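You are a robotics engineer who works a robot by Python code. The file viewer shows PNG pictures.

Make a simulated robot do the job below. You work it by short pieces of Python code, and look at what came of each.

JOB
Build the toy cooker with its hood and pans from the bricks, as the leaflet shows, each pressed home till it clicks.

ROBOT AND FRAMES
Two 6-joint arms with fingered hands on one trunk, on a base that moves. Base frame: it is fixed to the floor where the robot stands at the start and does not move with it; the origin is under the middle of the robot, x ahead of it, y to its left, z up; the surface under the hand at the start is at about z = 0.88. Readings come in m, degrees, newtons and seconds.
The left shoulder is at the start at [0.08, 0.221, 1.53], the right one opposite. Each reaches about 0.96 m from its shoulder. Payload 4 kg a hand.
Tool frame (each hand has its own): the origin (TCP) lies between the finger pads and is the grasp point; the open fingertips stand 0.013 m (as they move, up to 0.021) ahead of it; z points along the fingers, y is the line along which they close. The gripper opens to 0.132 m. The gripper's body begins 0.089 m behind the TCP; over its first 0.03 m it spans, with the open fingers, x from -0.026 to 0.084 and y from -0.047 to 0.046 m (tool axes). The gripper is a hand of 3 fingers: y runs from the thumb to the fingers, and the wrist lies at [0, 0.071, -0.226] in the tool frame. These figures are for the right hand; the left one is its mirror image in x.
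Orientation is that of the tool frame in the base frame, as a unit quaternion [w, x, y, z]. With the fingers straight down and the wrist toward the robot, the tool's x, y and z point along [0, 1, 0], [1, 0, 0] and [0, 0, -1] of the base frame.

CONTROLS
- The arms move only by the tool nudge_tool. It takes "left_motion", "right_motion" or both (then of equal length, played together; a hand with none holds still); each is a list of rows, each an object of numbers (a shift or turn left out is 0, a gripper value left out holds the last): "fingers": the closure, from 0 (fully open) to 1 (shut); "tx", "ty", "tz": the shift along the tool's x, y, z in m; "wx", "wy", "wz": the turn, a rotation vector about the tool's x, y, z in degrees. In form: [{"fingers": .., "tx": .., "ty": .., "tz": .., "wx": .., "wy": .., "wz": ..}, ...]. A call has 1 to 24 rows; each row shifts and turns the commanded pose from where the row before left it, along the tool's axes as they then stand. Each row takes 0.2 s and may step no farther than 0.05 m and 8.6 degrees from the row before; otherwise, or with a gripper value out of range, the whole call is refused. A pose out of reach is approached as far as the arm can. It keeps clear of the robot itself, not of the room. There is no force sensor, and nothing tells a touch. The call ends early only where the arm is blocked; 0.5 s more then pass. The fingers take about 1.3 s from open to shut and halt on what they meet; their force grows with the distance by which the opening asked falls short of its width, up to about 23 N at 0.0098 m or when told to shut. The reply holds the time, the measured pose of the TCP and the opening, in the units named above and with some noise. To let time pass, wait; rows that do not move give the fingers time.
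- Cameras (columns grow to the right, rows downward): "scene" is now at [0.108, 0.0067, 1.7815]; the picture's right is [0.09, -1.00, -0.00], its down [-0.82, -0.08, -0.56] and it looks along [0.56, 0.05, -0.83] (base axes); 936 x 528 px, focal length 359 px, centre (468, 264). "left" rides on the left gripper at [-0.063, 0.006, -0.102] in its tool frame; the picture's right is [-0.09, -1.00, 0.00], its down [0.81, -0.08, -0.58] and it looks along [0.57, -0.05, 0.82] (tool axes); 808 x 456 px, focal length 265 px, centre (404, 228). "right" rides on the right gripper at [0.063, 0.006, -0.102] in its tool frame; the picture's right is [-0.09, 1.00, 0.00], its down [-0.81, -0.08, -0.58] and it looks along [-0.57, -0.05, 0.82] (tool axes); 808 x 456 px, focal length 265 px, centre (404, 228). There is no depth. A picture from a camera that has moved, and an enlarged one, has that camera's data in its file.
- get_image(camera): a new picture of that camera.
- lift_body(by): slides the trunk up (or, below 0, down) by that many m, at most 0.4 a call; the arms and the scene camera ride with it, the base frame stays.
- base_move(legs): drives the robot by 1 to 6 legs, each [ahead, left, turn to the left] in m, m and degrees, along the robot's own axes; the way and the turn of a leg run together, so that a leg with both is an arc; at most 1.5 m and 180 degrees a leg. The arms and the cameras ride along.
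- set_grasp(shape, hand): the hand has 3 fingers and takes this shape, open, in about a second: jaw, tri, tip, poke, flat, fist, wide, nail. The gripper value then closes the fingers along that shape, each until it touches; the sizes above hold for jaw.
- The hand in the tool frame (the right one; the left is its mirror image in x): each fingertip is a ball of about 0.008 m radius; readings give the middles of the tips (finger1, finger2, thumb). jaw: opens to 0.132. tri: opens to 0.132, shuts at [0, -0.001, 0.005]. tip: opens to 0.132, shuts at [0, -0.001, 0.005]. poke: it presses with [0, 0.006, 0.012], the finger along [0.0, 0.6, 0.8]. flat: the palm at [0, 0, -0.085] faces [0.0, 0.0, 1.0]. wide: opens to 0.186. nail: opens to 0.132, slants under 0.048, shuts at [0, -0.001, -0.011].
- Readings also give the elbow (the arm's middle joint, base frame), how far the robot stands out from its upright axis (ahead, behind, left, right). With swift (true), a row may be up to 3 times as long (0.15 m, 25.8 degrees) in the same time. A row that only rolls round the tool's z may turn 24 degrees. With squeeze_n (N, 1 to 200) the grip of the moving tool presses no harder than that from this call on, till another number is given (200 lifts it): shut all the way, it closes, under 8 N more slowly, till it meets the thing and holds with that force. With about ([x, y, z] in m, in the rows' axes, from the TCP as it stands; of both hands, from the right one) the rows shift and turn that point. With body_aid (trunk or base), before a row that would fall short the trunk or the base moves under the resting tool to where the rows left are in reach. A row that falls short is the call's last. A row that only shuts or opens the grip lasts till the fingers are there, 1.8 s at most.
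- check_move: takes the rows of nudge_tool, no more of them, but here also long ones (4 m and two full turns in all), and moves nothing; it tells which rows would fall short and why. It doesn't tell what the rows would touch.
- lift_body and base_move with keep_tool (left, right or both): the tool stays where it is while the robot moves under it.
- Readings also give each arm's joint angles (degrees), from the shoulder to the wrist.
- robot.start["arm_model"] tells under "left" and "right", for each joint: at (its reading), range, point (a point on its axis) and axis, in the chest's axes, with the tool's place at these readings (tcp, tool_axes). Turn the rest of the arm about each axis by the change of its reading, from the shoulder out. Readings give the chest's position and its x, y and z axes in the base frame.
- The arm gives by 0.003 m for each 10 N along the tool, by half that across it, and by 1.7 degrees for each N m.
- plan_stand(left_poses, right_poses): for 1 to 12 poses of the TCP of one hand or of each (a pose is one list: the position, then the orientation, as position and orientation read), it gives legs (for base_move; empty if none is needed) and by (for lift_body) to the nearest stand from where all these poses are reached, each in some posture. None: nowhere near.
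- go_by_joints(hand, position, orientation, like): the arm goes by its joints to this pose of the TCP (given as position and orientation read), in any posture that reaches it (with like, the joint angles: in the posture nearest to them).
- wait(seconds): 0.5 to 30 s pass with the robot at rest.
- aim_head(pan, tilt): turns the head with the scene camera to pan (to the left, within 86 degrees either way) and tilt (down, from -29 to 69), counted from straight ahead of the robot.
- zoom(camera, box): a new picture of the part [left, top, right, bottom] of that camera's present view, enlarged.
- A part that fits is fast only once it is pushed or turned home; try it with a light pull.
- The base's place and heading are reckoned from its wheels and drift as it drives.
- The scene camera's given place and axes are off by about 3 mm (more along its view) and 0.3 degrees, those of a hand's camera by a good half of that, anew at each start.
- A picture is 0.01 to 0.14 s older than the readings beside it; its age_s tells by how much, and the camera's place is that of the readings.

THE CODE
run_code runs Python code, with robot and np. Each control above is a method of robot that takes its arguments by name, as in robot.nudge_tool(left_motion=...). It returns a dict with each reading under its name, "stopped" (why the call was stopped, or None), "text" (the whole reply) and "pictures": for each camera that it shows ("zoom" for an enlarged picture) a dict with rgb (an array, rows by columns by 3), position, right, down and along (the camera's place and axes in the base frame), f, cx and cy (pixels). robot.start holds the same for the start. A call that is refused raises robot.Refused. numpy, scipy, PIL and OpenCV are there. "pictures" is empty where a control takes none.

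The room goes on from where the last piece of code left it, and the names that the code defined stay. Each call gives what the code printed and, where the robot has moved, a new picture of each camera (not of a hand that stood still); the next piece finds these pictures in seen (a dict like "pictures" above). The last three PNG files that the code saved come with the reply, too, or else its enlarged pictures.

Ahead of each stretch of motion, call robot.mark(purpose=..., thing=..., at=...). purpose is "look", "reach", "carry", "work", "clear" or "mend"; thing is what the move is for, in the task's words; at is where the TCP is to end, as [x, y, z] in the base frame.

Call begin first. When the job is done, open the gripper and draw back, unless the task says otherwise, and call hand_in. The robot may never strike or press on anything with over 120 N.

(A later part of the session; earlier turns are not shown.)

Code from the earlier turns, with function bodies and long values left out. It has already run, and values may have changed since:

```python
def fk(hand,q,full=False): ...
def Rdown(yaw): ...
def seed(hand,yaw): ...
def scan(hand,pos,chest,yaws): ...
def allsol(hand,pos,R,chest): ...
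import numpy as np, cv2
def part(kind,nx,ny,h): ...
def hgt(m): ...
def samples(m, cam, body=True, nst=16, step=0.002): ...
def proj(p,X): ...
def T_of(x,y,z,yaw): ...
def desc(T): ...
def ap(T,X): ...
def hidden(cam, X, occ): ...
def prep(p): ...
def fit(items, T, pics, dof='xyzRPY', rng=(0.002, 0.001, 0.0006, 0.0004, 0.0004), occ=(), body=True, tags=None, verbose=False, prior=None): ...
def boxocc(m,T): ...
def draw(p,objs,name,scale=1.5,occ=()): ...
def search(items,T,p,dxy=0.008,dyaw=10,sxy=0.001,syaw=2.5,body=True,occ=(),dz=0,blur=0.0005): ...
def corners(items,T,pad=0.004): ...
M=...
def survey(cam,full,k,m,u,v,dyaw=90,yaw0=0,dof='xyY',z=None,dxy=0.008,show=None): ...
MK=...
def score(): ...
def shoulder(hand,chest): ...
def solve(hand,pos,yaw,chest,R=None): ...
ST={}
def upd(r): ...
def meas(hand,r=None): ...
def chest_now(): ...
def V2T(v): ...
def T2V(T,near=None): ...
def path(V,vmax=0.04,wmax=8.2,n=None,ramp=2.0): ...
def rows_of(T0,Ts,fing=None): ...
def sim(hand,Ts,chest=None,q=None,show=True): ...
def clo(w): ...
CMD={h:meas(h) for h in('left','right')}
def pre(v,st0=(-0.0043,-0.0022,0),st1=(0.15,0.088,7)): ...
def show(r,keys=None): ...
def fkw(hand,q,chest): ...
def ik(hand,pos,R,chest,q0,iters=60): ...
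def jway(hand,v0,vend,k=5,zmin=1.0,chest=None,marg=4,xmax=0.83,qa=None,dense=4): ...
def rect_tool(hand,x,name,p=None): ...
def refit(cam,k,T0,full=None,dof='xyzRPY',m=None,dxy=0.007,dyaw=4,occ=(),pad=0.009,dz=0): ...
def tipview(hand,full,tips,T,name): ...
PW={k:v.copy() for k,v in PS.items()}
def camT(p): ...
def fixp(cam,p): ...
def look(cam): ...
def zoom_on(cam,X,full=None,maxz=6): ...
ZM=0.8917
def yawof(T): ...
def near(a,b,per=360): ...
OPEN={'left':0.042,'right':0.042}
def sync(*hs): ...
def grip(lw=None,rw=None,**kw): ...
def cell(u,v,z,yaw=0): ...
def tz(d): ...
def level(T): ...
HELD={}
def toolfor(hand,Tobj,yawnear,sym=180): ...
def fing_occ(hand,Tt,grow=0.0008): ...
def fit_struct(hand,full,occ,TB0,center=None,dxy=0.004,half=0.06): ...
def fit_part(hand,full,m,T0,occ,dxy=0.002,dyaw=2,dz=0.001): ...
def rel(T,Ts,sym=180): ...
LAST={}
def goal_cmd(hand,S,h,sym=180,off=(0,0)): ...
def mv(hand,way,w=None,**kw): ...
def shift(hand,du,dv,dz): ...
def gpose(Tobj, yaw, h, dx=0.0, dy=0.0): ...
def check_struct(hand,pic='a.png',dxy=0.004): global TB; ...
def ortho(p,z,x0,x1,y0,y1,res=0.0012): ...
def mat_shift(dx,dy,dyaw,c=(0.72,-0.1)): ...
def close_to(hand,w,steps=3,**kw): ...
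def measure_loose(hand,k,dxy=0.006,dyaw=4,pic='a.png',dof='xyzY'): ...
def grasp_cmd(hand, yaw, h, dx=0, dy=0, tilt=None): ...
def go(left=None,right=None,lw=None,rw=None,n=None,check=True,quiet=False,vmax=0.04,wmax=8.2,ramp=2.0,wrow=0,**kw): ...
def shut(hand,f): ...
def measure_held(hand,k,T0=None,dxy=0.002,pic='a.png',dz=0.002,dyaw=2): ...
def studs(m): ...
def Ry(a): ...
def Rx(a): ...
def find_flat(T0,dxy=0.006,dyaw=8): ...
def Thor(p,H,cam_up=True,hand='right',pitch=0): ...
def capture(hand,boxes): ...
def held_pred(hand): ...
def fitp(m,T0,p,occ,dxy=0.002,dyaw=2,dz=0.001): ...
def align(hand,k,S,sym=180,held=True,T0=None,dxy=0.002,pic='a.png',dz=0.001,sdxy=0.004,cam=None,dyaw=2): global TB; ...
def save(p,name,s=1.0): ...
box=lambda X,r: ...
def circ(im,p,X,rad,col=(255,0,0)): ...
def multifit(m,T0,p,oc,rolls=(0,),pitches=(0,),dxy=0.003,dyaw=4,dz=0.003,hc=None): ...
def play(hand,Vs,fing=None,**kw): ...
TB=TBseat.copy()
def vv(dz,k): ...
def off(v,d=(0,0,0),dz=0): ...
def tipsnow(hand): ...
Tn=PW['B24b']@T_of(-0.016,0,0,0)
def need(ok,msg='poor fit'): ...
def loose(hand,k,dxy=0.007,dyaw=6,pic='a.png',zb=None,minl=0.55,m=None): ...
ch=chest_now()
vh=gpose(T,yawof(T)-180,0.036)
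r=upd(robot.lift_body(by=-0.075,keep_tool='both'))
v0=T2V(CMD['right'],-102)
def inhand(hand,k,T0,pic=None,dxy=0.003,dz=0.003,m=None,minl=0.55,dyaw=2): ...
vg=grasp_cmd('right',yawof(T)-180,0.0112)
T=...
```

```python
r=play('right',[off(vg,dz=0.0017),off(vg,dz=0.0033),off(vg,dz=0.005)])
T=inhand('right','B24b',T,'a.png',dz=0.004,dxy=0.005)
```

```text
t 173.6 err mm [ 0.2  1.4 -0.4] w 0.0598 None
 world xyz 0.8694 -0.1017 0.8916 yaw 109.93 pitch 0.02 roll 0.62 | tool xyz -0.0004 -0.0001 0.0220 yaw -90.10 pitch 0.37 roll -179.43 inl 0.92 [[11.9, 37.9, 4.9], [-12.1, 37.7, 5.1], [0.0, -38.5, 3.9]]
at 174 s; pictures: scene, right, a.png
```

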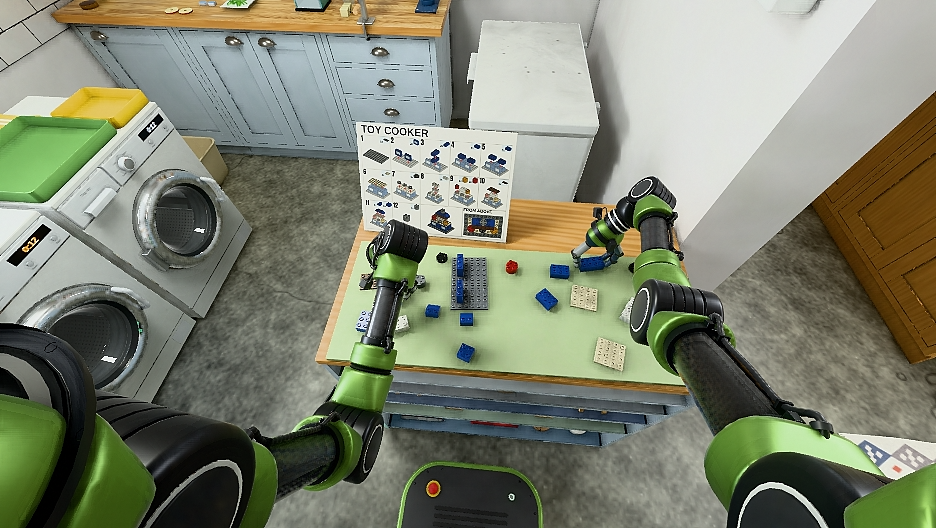

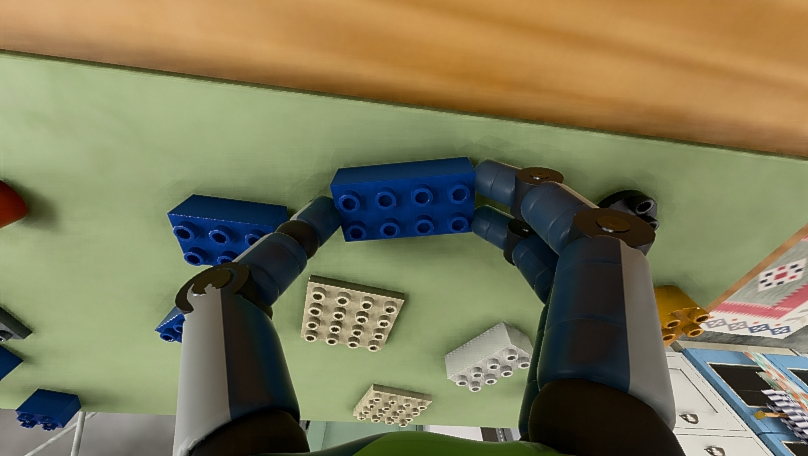

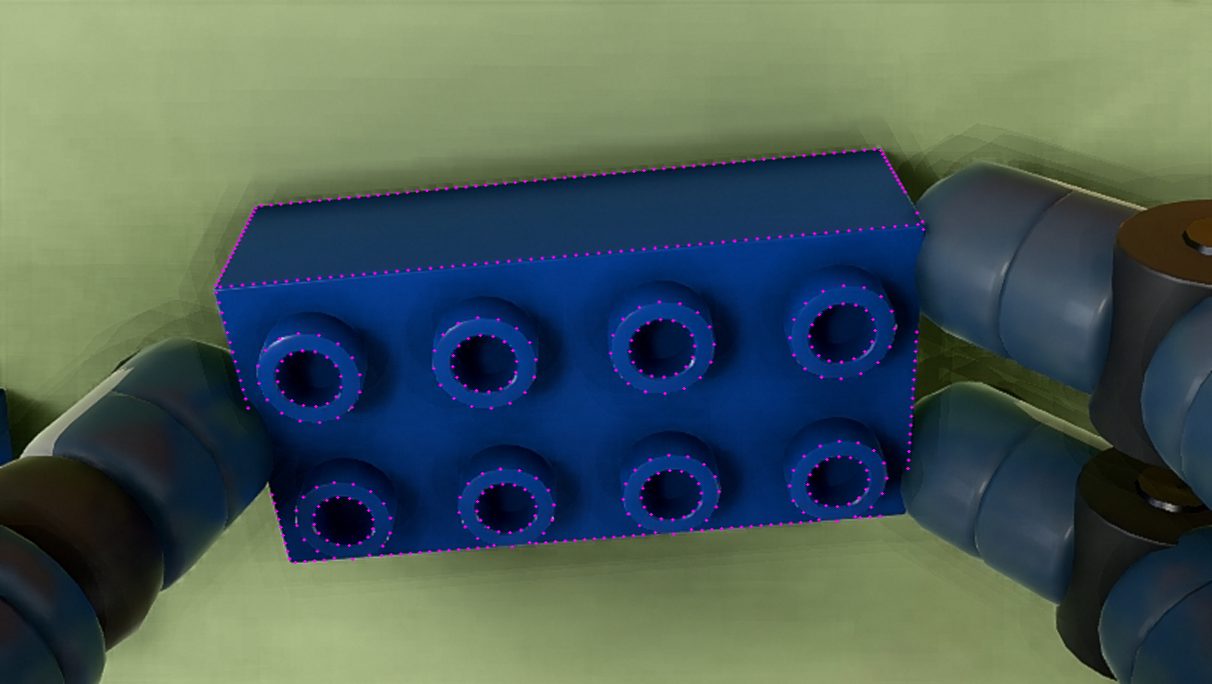

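```python
for w in (0.056,0.0525):
    r=close_to('right',w,1);T=inhand('right','B24b',T,'a.png',dz=0.004,dxy=0.005);print('   err',((meas('right')-CMD['right'])[:3,3]*1000).round(1))
    if HELD['right'][2,3]>0.0235: break
save(zoom_on('left',corners(M['B24'],T,0.02)),'c.png',1.5)
```

```text
t 174.5 w 0.0553 tips [[0.0121, 0.0357, 0.0053], [-0.0126, 0.0358, 0.0051], [-0.0004, -0.0364, 0.0039]] gap 0.0552 None
 world xyz 0.8699 -0.1040 0.8910 yaw 110.11 pitch 0.01 roll 0.59 | tool xyz -0.0005 0.0004 0.0228 yaw -90.21 pitch 0.43 roll -179.44 inl 0.90 [[12.1, 35.7, 5.3], [-12.6, 35.8, 5.1], [-0.4, -36.4, 3.9]]
   err [1.7 0.8 2.1]
 t 175.3 w 0.0485 tips [[0.0122, 0.0318, 0.0033], [-0.0122, 0.0323, 0.0038], [-0.0002, -0.0297, 0.0023]] gap 0.0447 None
 world xyz 0.8702 -0.1044 0.8908 yaw 109.99 pitch 0.04 roll 0.59 | tool xyz -0.0009 0.0002 0.0282 yaw -90.18 pitch 0.55 roll -179.19 inl 0.90 [[12.2, 31.8, 3.3], [-12.2, 32.3, 3.8], [-0.2, -29.7, 2.3]]
   err [ 0.5 -0.1  5.9]
at 175 s; pictures: scene, right, a.png, c.png
```

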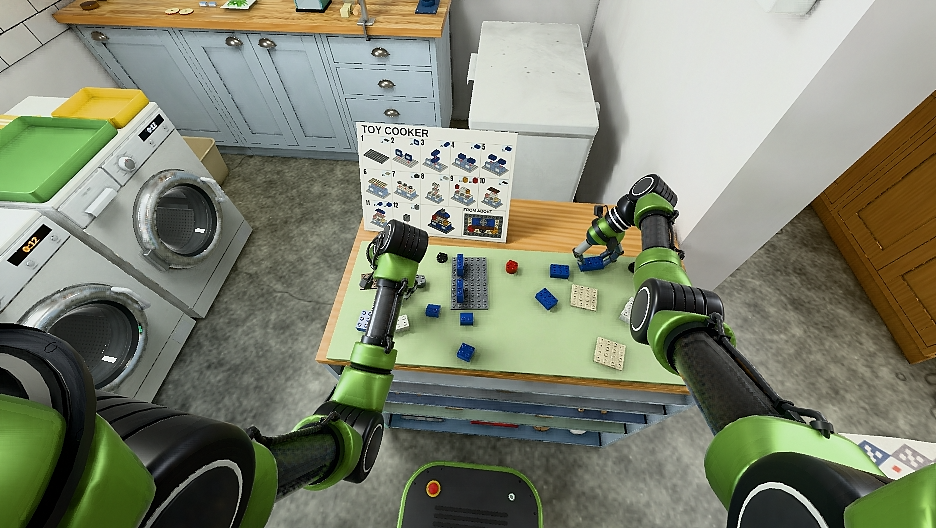

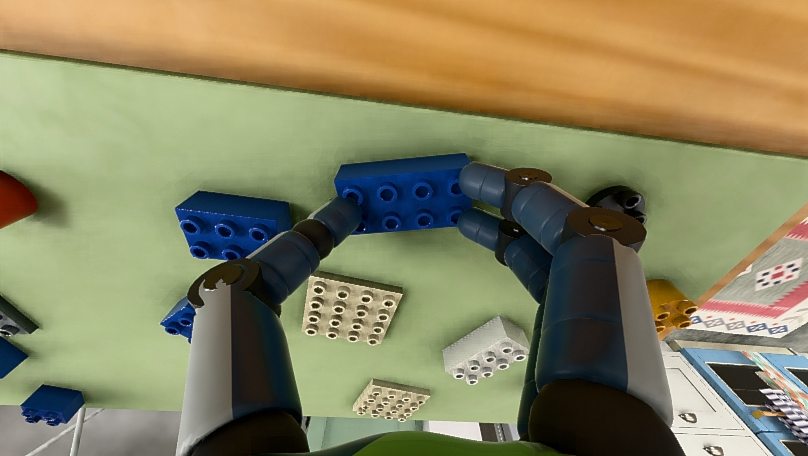

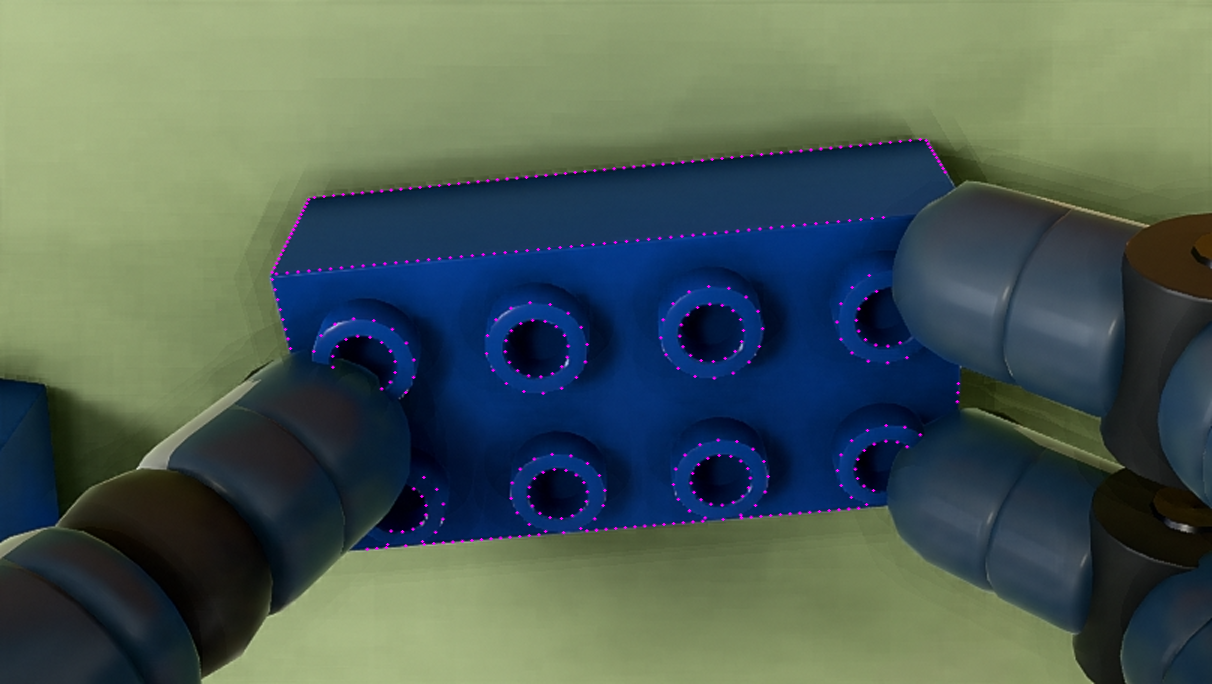

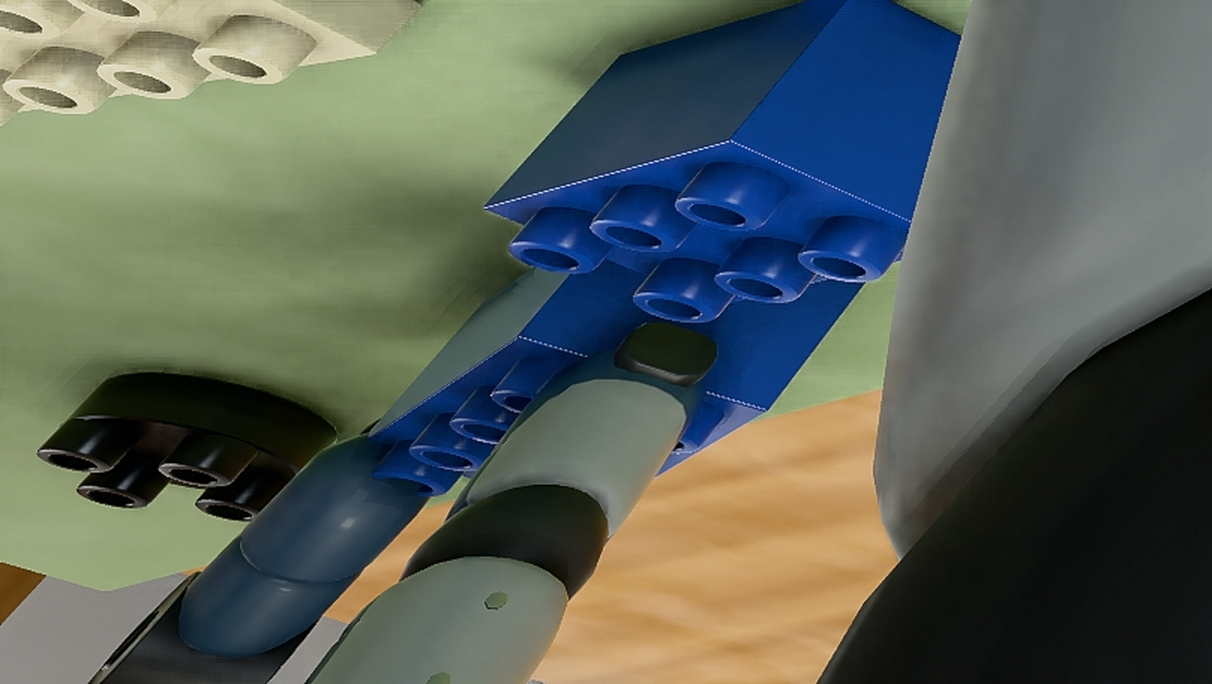

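```python
v0=T2V(CMD['right'],-70)
robot.mark(purpose='mend',thing='blue 2x4 brick',at=[float(x) for x in off(v0,dz=-0.006)[:3]])
play('right',[off(v0,dz=0.003),off(v0,dz=0.007),off(v0,dz=0.010),off(v0,dz=0.011)],[None,None,clo(0.058),clo(0.074)]);OPEN['right']=0.074
PW['B24b']=level(T);T=loose('right','B24b',dxy=0.006,dyaw=8)
```

```text
t 176.7 err mm [-1.2 -0.1 -0.3] w 0.0732 None
  B24b xyz 0.8691 -0.1019 0.8926 yaw 109.96 pitch 0.00 roll 0.00 | tool xyz 0.0022 0.0009 0.0323 yaw -90.14 pitch 0.28 roll 179.87 inl 0.85
at 177 s; pictures: scene, right, a.png
```

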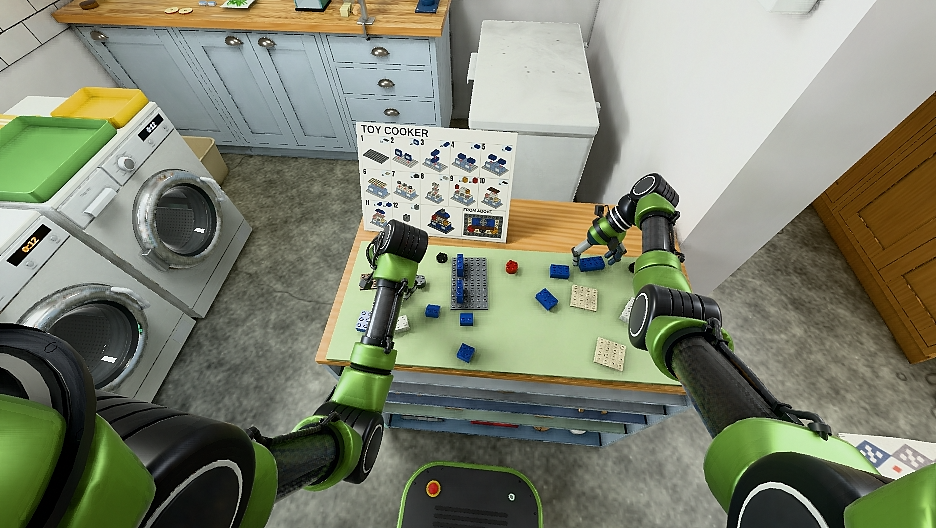

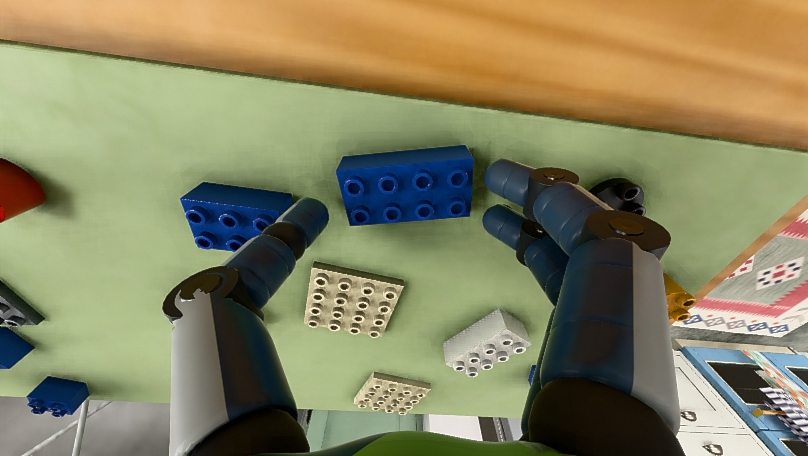

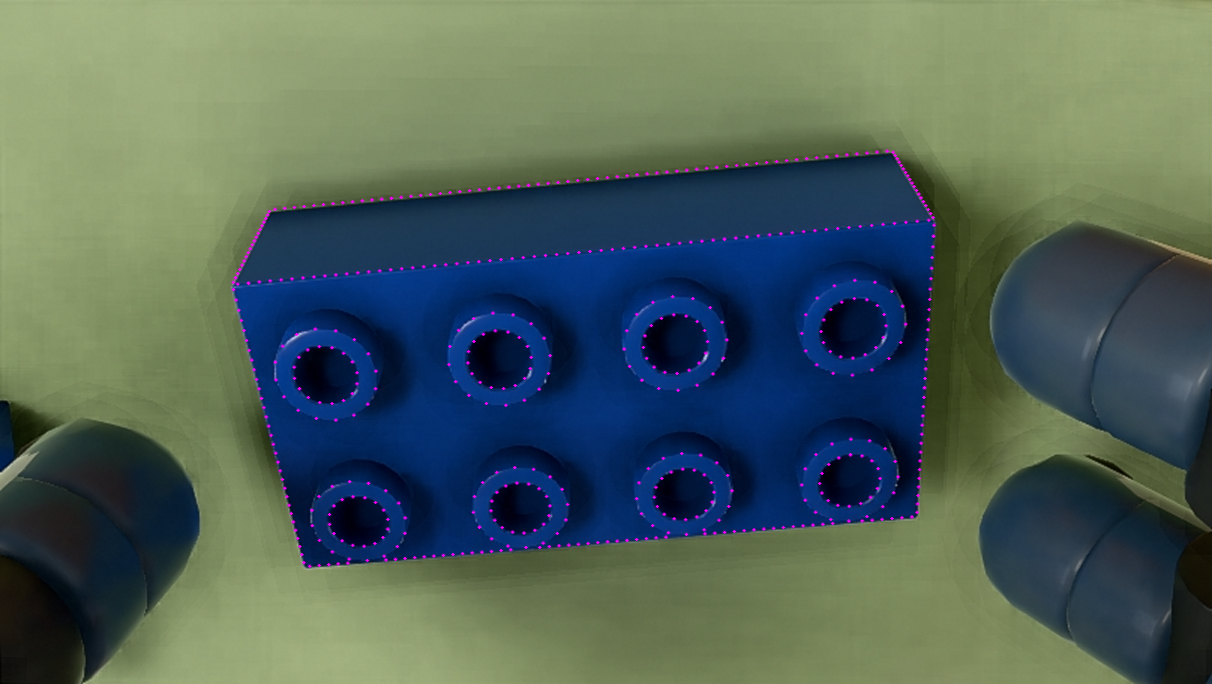

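```python
vg=grasp_cmd('right',yawof(T)-180,0.0092,dy=0.0005)
robot.mark(purpose='reach',thing='blue 2x4 brick',at=[float(x) for x in vg[:3]])
play('right',[off(vg,dz=0.012),off(vg,dz=0.005),vg])
T=inhand('right','B24b',T)
for w in (0.0635,0.060):
    close_to('right',w,1);T=inhand('right','B24b',T,'a.png')
```

```text
t 177.9 err mm [ 0.8 -0.9  0.5] w 0.0732 None
 world xyz 0.8695 -0.1033 0.8905 yaw 109.93 pitch -0.08 roll 0.51 | tool xyz -0.0017 -0.0026 0.0146 yaw -90.12 pitch -0.07 roll -179.41 inl 0.86 [[12.0, 44.9, 5.0], [-12.0, 45.4, 4.3], [0.2, -46.3, 3.6]]
 t 179.0 w 0.0636 tips [[0.0118, 0.0402, 0.0053], [-0.0124, 0.0401, 0.0047], [-0.0005, -0.0408, 0.0038]] gap 0.0639 None
 world xyz 0.8703 -0.1057 0.8905 yaw 110.00 pitch -0.11 roll 0.46 | tool xyz -0.0015 0.0002 0.0148 yaw -90.22 pitch -0.08 roll -179.52 inl 0.84 [[11.8, 40.2, 5.3], [-12.4, 40.1, 4.7], [-0.5, -40.8, 3.8]]
 t 180.1 w 0.0589 tips [[0.0115, 0.0378, 0.0051], [-0.0122, 0.038, 0.0054], [-0.0002, -0.0382, 0.0038]] gap 0.0591 None
 world xyz 0.8708 -0.1055 0.8918 yaw 110.01 pitch 0.01 roll 0.49 | tool xyz -0.0017 0.0002 0.0164 yaw -90.19 pitch -0.12 roll -179.42 inl 0.88 [[11.5, 37.8, 5.1], [-12.2, 38.0, 5.4], [-0.2, -38.2, 3.8]]
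at 180 s; pictures: scene, right, a.png
```

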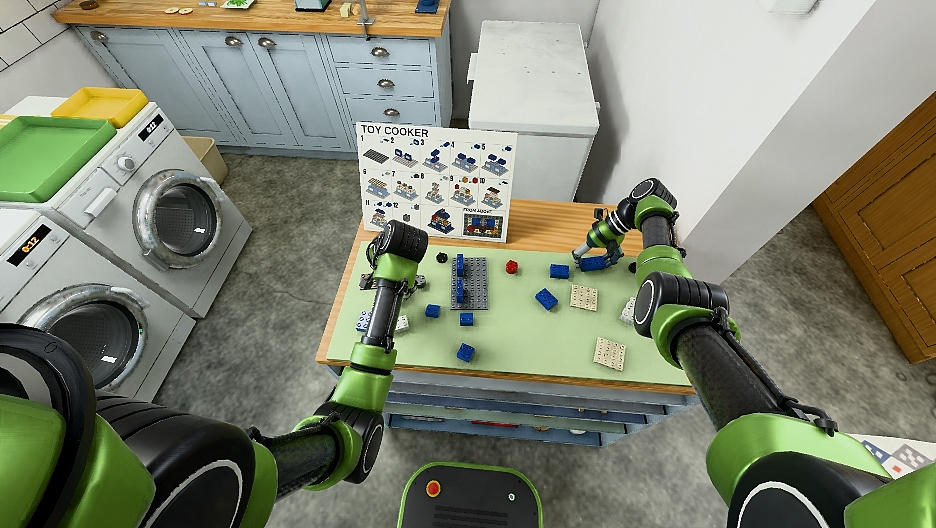

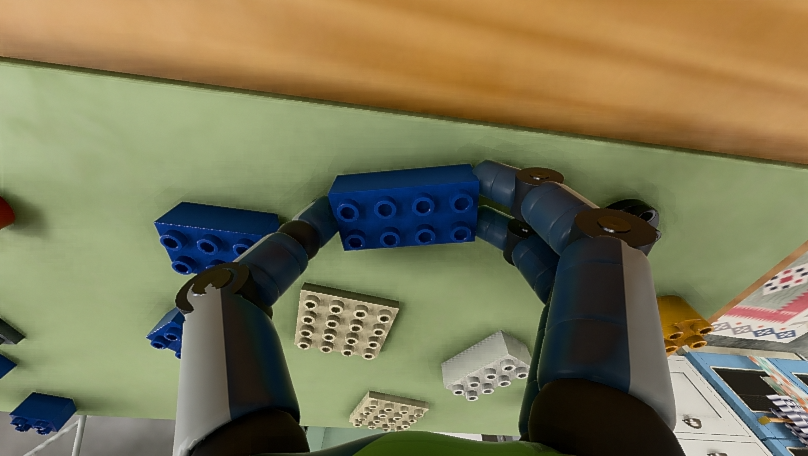

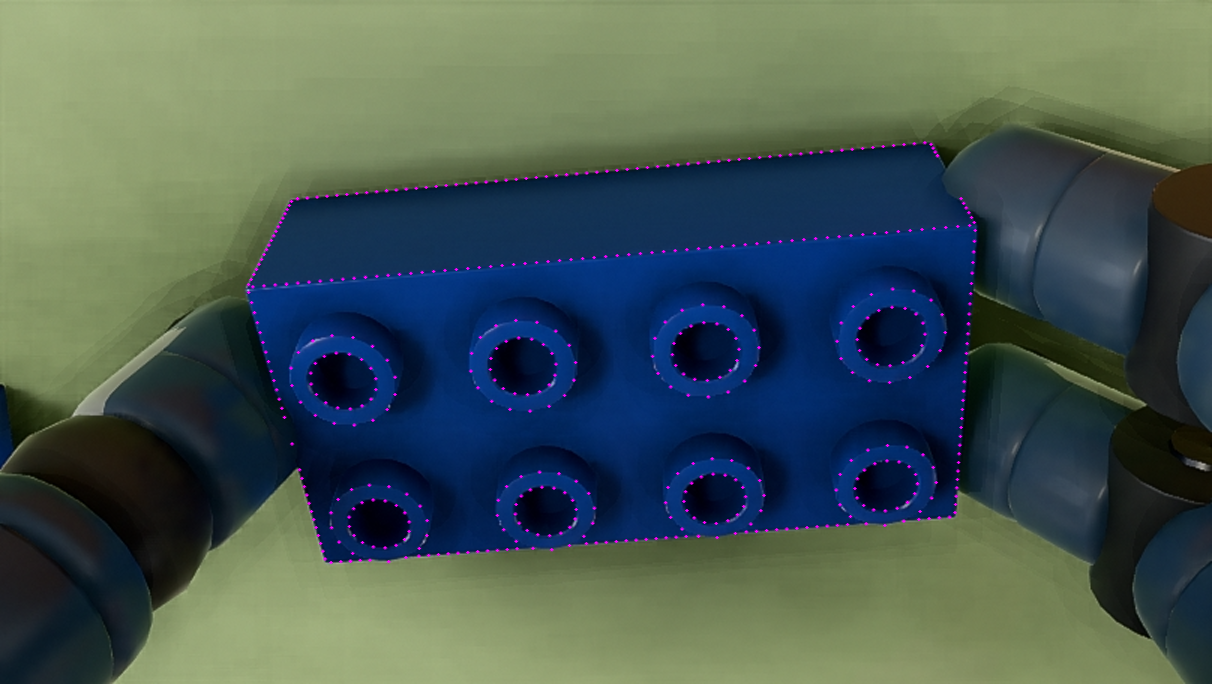

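```python
Tr=T.copy();vgr=vg.copy()
Tu=loose('left','Bu',zb=ZM+0.004,pic='b.png')
vgl=grasp_cmd('left',yawof(Tu)-90,0.0135-0.00445,dx=-0.007,dy=0.0008);print(vgl)
robot.mark(purpose='reach',thing='upside-down blue 2x4 brick',at=[float(x) for x in vgl[:3]])
def play2(L,R,fl=None,fr=None,**kw):
    TL=[V2T(v) for v in L];TR=[V2T(v) for v in R]
    r=upd(robot.nudge_tool(left_motion=rows_of(CMD['left'],TL,fl),right_motion=rows_of(CMD['right'],TR,fr),**kw));CMD['left']=TL[-1];CMD['right']=TR[-1]
    print(' t',r['clock'],'err L',((meas('left')-CMD['left'])[:3,3]*1000).round(1),'R',((meas('right')-CMD['right'])[:3,3]*1000).round(1),r['stopped']);return r
play2([off(vgl,dz=d) for d in (0.028,0.02,0.012,0.005,0)],[off(vgr,dz=d) for d in (0,0,0.001,0.0025,0.004)])
Tr=inhand('right','B24b',Tr,'a.png')
Tu=inhand('left','Bu',Tu,'b.png')
```

```text
Bu xyz 0.6779 0.3761 0.8964 yaw -23.09 pitch 0.00 roll 0.00 | tool xyz 0.0058 -0.0002 0.0494 yaw 0.01 pitch -0.22 roll -179.76 inl 0.84
[   0.67094769    0.37846429    0.91053318 -113.08436239    0.05508912    0.04201214]
 t 181.6 err L [-0.3 -0.3  0.3] R [-0.4 -0.3  0. ] None
 world xyz 0.8700 -0.1059 0.8909 yaw 109.94 pitch 0.00 roll 0.63 | tool xyz -0.0012 0.0001 0.0193 yaw -90.11 pitch -0.10 roll -179.44 inl 0.87 [[12.0, 39.0, 4.9], [-12.0, 39.2, 5.4], [0.7, -38.7, 3.7]]
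 world xyz 0.6785 0.3766 0.8956 yaw -23.08 pitch -0.41 roll -0.04 | tool xyz 0.0074 -0.0012 0.0140 yaw -0.02 pitch 0.60 roll 179.75 inl 0.89 [[-12.5, 30.9, 5.0], [12.1, 31.6, 5.4], [-0.1, -32.3, 4.4]]
at 182 s; pictures: scene, right, left, a.png, b.png
```

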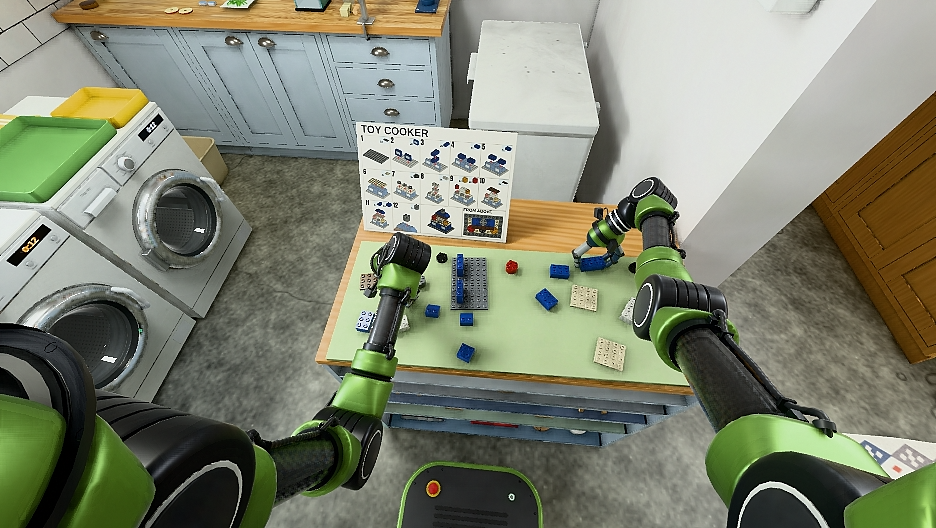

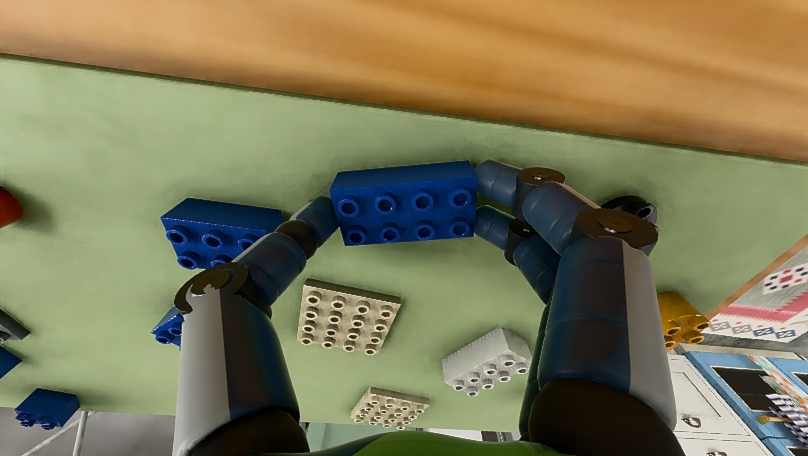

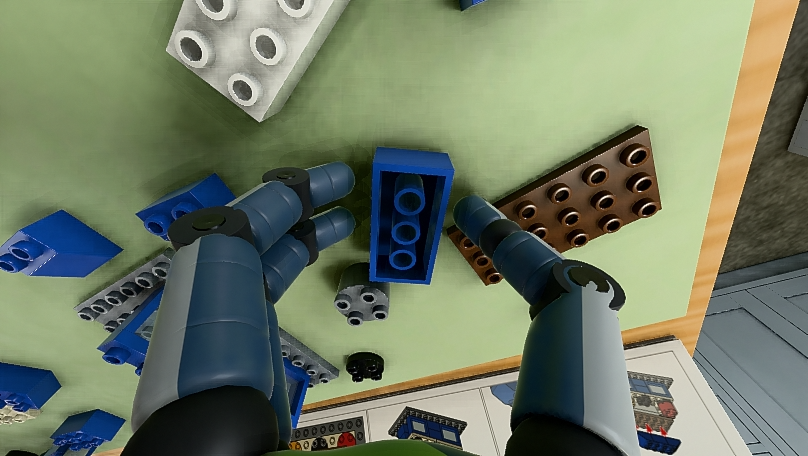

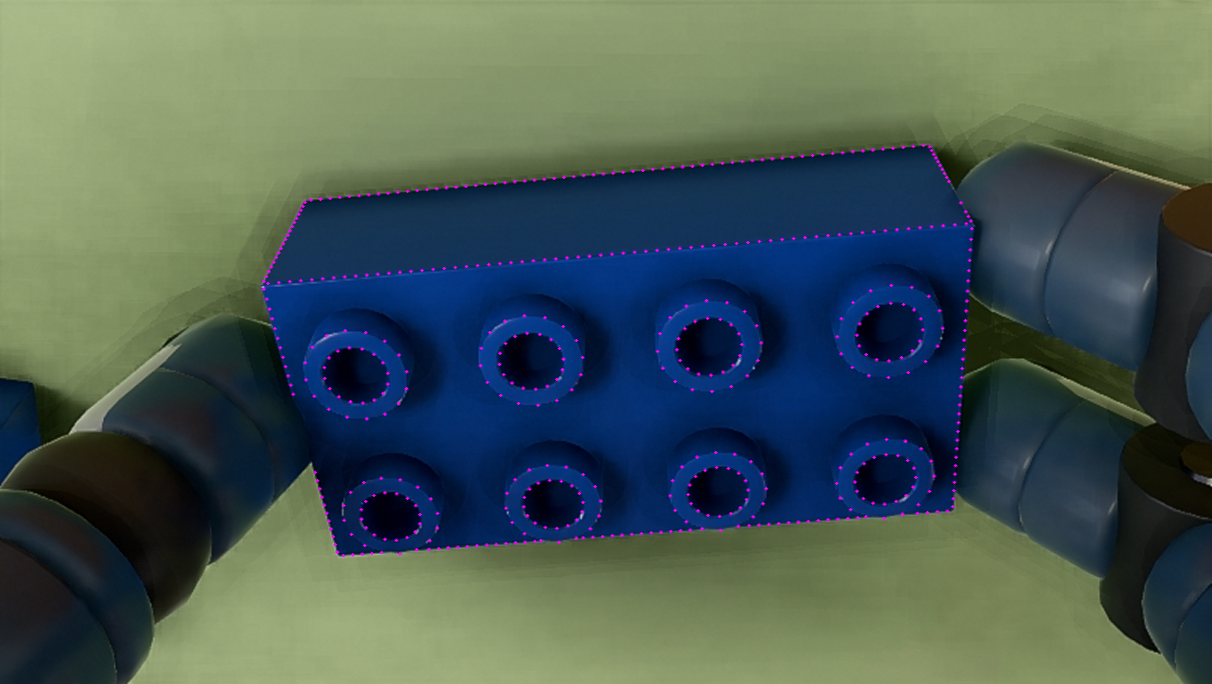

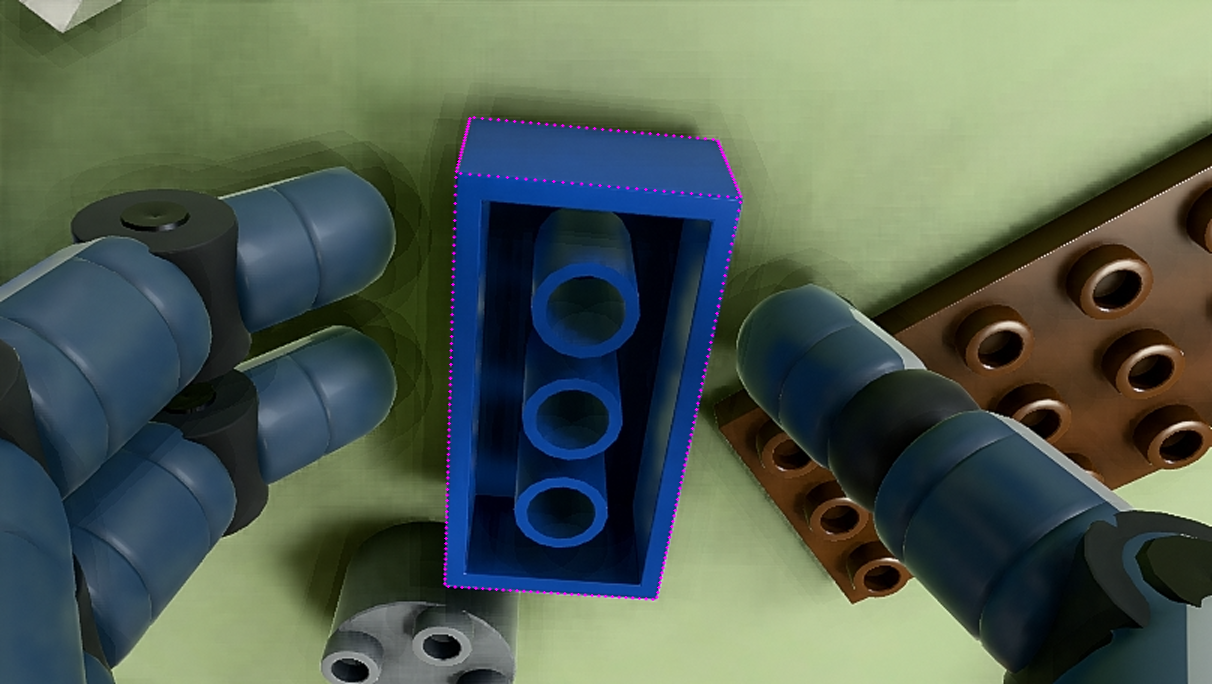

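```python
for w in (0.032,0.028,0.0245):
    close_to('left',w,1,squeeze_n=200);Tu=inhand('left','Bu',Tu,'b.png');print('   err',((meas('left')-CMD['left'])[:3,3]*1000).round(1))
```

```text
t 183.0 w 0.0316 tips [[-0.0131, 0.0229, 0.0049], [0.012, 0.0223, 0.005], [-0.0005, -0.0227, 0.0041]] gap 0.0283 None
 world xyz 0.6785 0.3755 0.8965 yaw -21.99 pitch -0.61 roll -0.32 | tool xyz 0.0077 0.0006 0.0152 yaw -1.09 pitch 0.63 roll 179.55 inl 0.92 [[-13.1, 22.9, 4.9], [12.0, 22.3, 5.0], [-0.5, -22.7, 4.1]]
   err [-2.  -1.1 -0.1]
 t 184.0 w 0.0275 tips [[-0.0122, 0.0224, 0.0048], [0.0131, 0.0212, 0.0058], [0.0005, -0.0202, 0.0036]] gap 0.0250 None
 world xyz 0.6786 0.3757 0.8970 yaw -22.09 pitch -0.72 roll 0.44 | tool xyz 0.0077 0.0001 0.0145 yaw -0.99 pitch 0.76 roll -179.63 inl 0.90 [[-12.2, 22.4, 4.8], [13.1, 21.2, 5.8], [0.5, -20.2, 3.6]]
   err [-2.1 -1.3 -0.5]
 t 185.0 w 0.0263 tips [[-0.0122, 0.0224, 0.0048], [0.0113, 0.0197, 0.0043], [-0.0003, -0.0215, 0.0033]] gap 0.0255 None
 world xyz 0.6787 0.3759 0.8972 yaw -22.16 pitch -0.57 roll 1.69 | tool xyz 0.0078 -0.0001 0.0140 yaw -0.92 pitch 0.61 roll -178.39 inl 0.90 [[-12.2, 22.4, 4.8], [11.3, 19.7, 4.3], [-0.3, -21.5, 3.3]]
   err [-2.3 -1.1 -0.6]
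at 185 s; pictures: scene, left, b.png
```

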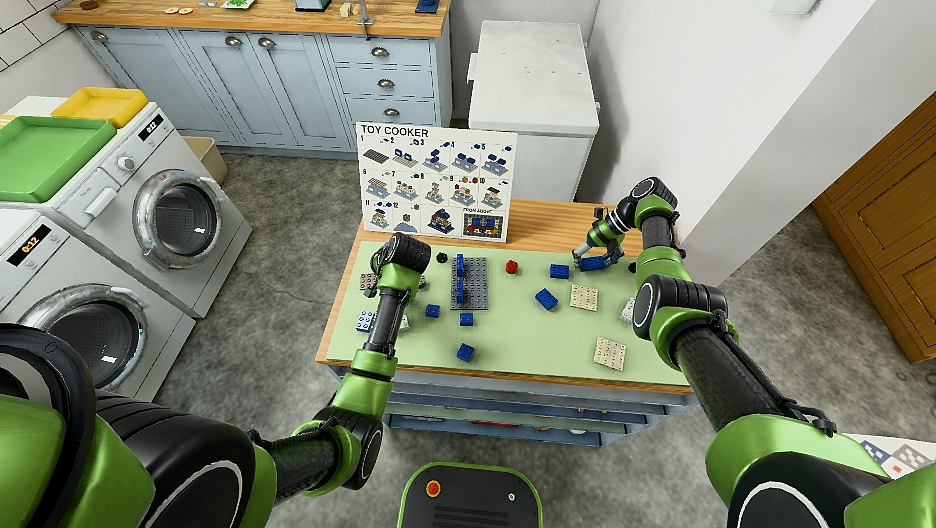

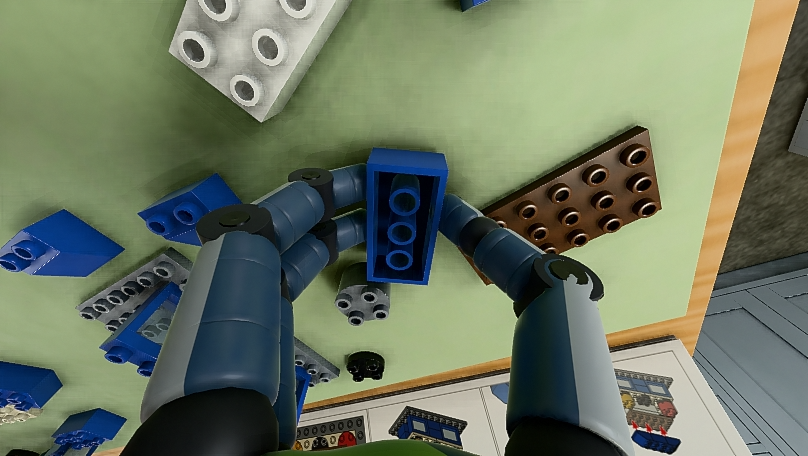

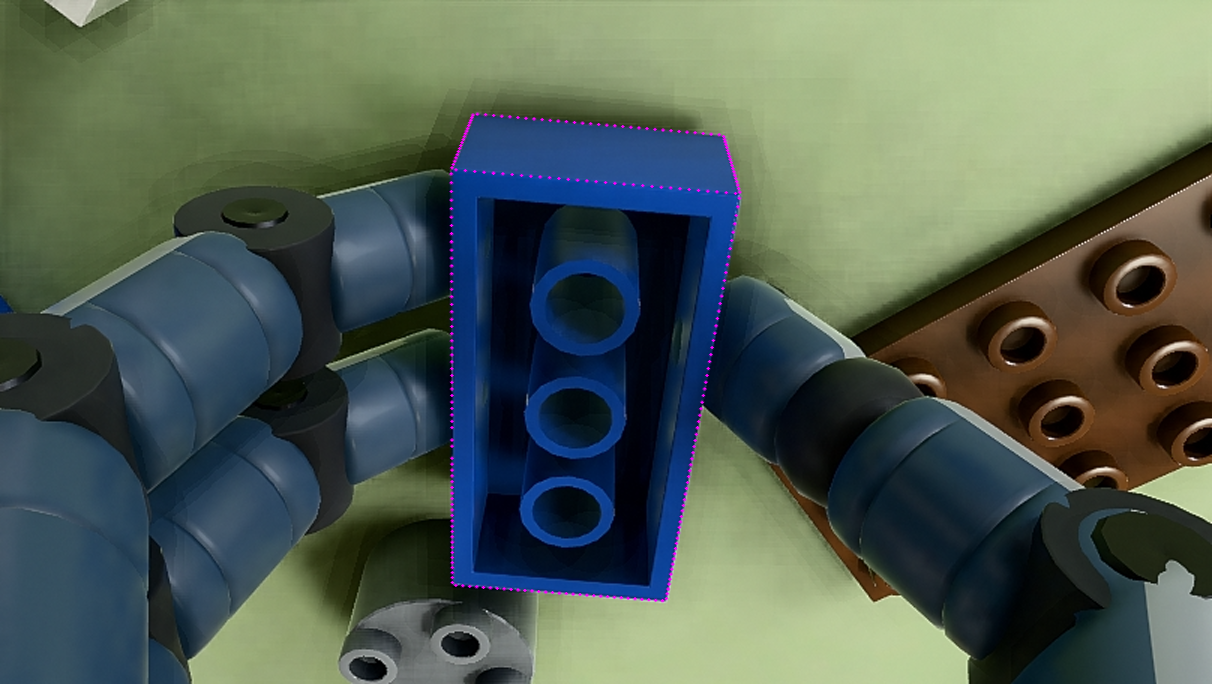

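```python
robot.mark(purpose='mend',thing='upside-down blue 2x4 brick (turn it over)',at=[float(x) for x in off(vgl,dz=0.006)[:3]])
play('left',[off(vgl,dz=d) for d in (0.002,0.006)])
Tu=inhand('left','Bu',Tu@tz(0.003),'b.png',dz=0.005)
X=ap(LAST['Tt'],ST['left_fingertips']).mean(0)
save(zoom_on('scene',corners(M['B24'],Tu,0.02)),'a.png');save(zoom_on('right',corners(M['B24'],Tu,0.02)),'c.png',1.5)
```

```text
t 186.0 err mm [ 1.  -0.4  2.1] w 0.0263 None
 world xyz 0.6785 0.3768 0.8962 yaw -22.45 pitch -0.51 roll -0.30 | tool xyz 0.0073 -0.0006 0.0227 yaw -0.63 pitch 0.61 roll 179.36 inl 0.94 [[-12.2, 22.4, 4.8], [11.9, 20.9, 5.5], [0.4, -21.8, 4.3]]
at 186 s; pictures: scene, left, b.png, a.png, c.png
```

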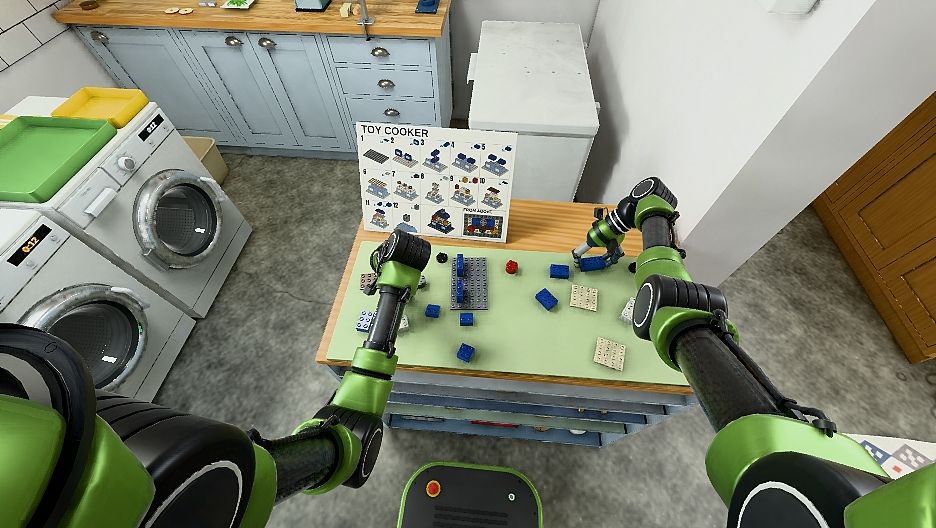

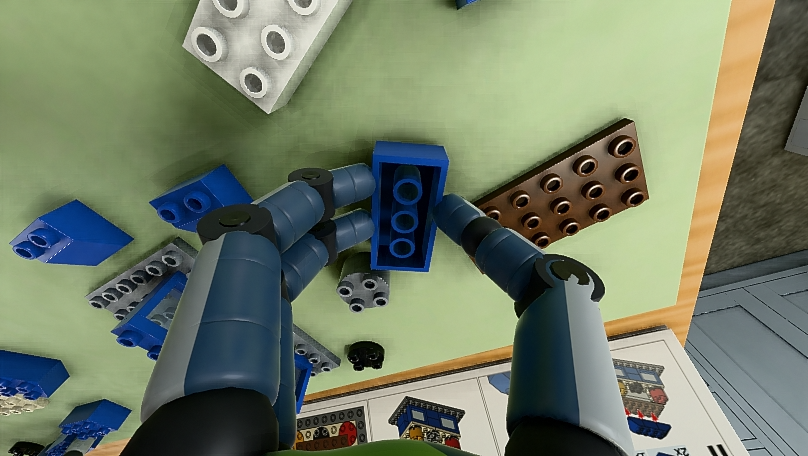

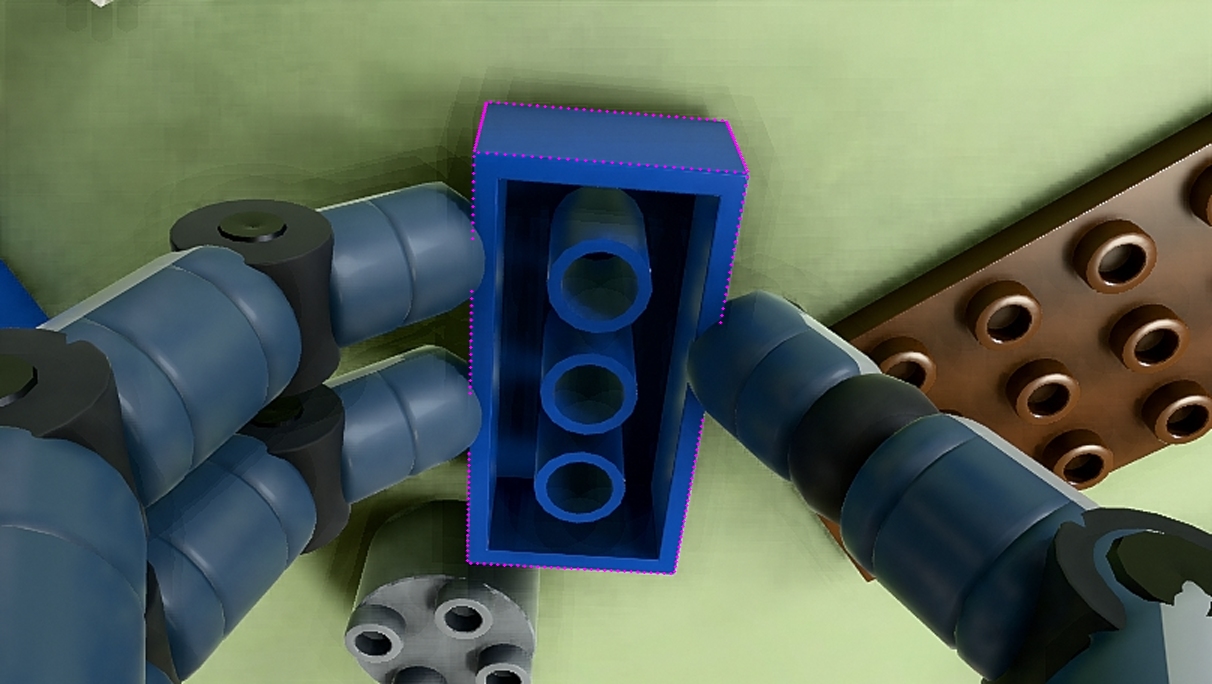

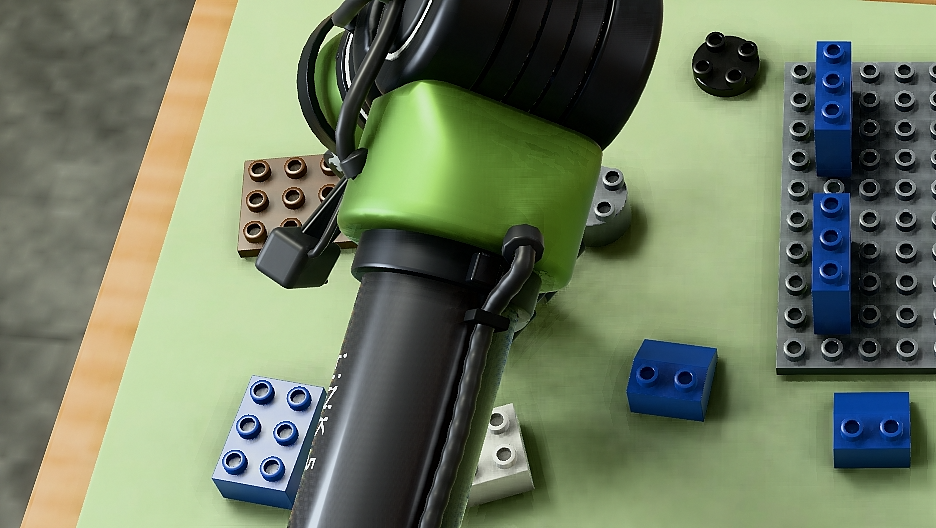

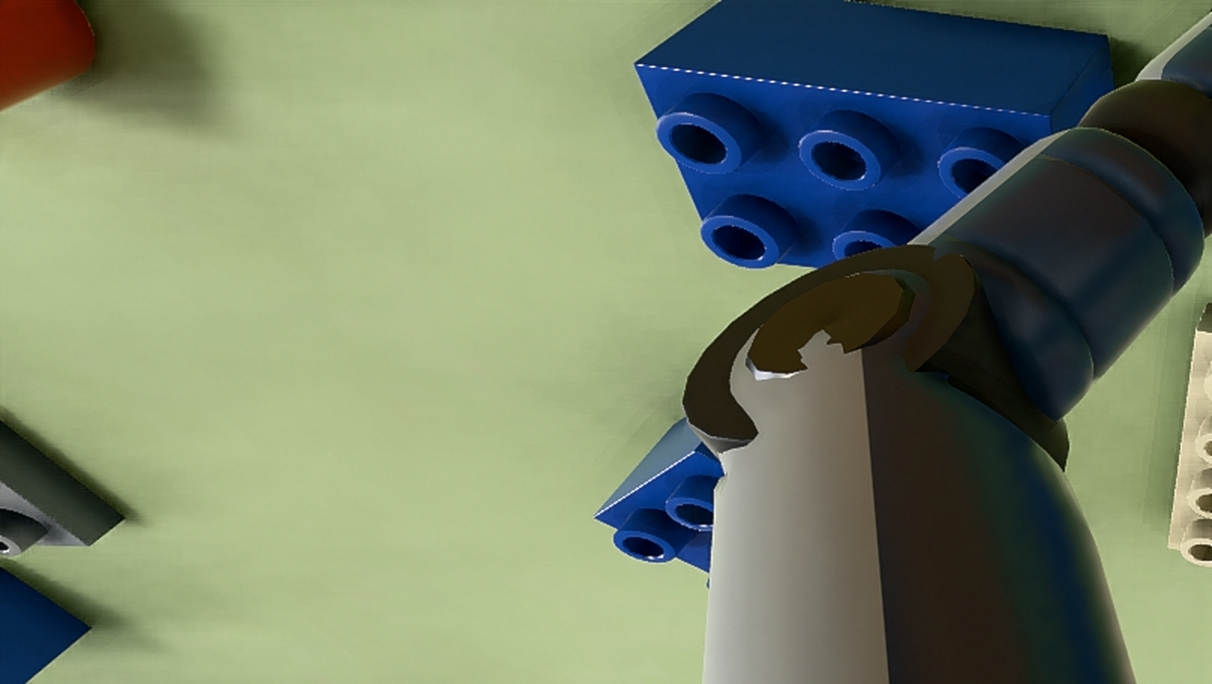

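```python
play('left',[off(vgl,dz=0.003),off(vgl,dz=0.003),off(vgl,dz=0.003)],[None,1.0,None],squeeze_n=10);OPEN['left']=0
Tu=inhand('left','Bu',Tu,'b.png',dz=0.005)
r=play('left',[off(vgl,dz=0.003)]*3)
Tu=inhand('left','Bu',Tu,'b.png',dz=0.005)
```

```text
t 187.0 err mm [-0.2 -1.1  3.6] w 0.0248 None
 world xyz 0.6778 0.3751 0.8956 yaw -22.06 pitch -0.38 roll -0.19 | tool xyz 0.0071 0.0002 0.0224 yaw -1.02 pitch 0.53 roll 179.72 inl 0.94 [[-11.5, 19.1, 4.2], [12.7, 18.6, 4.6], [0.8, -20.4, 4.4]]
 t 187.6 err mm [-0.2 -1.1  3.7] w 0.0245 None
 world xyz 0.6777 0.3748 0.8956 yaw -22.21 pitch -0.43 roll -0.34 | tool xyz 0.0071 0.0005 0.0226 yaw -0.87 pitch 0.60 roll 179.57 inl 0.94 [[-11.9, 19.9, 3.6], [12.7, 18.6, 4.6], [-0.7, -18.9, 3.8]]
at 188 s; pictures: scene, b.png
```

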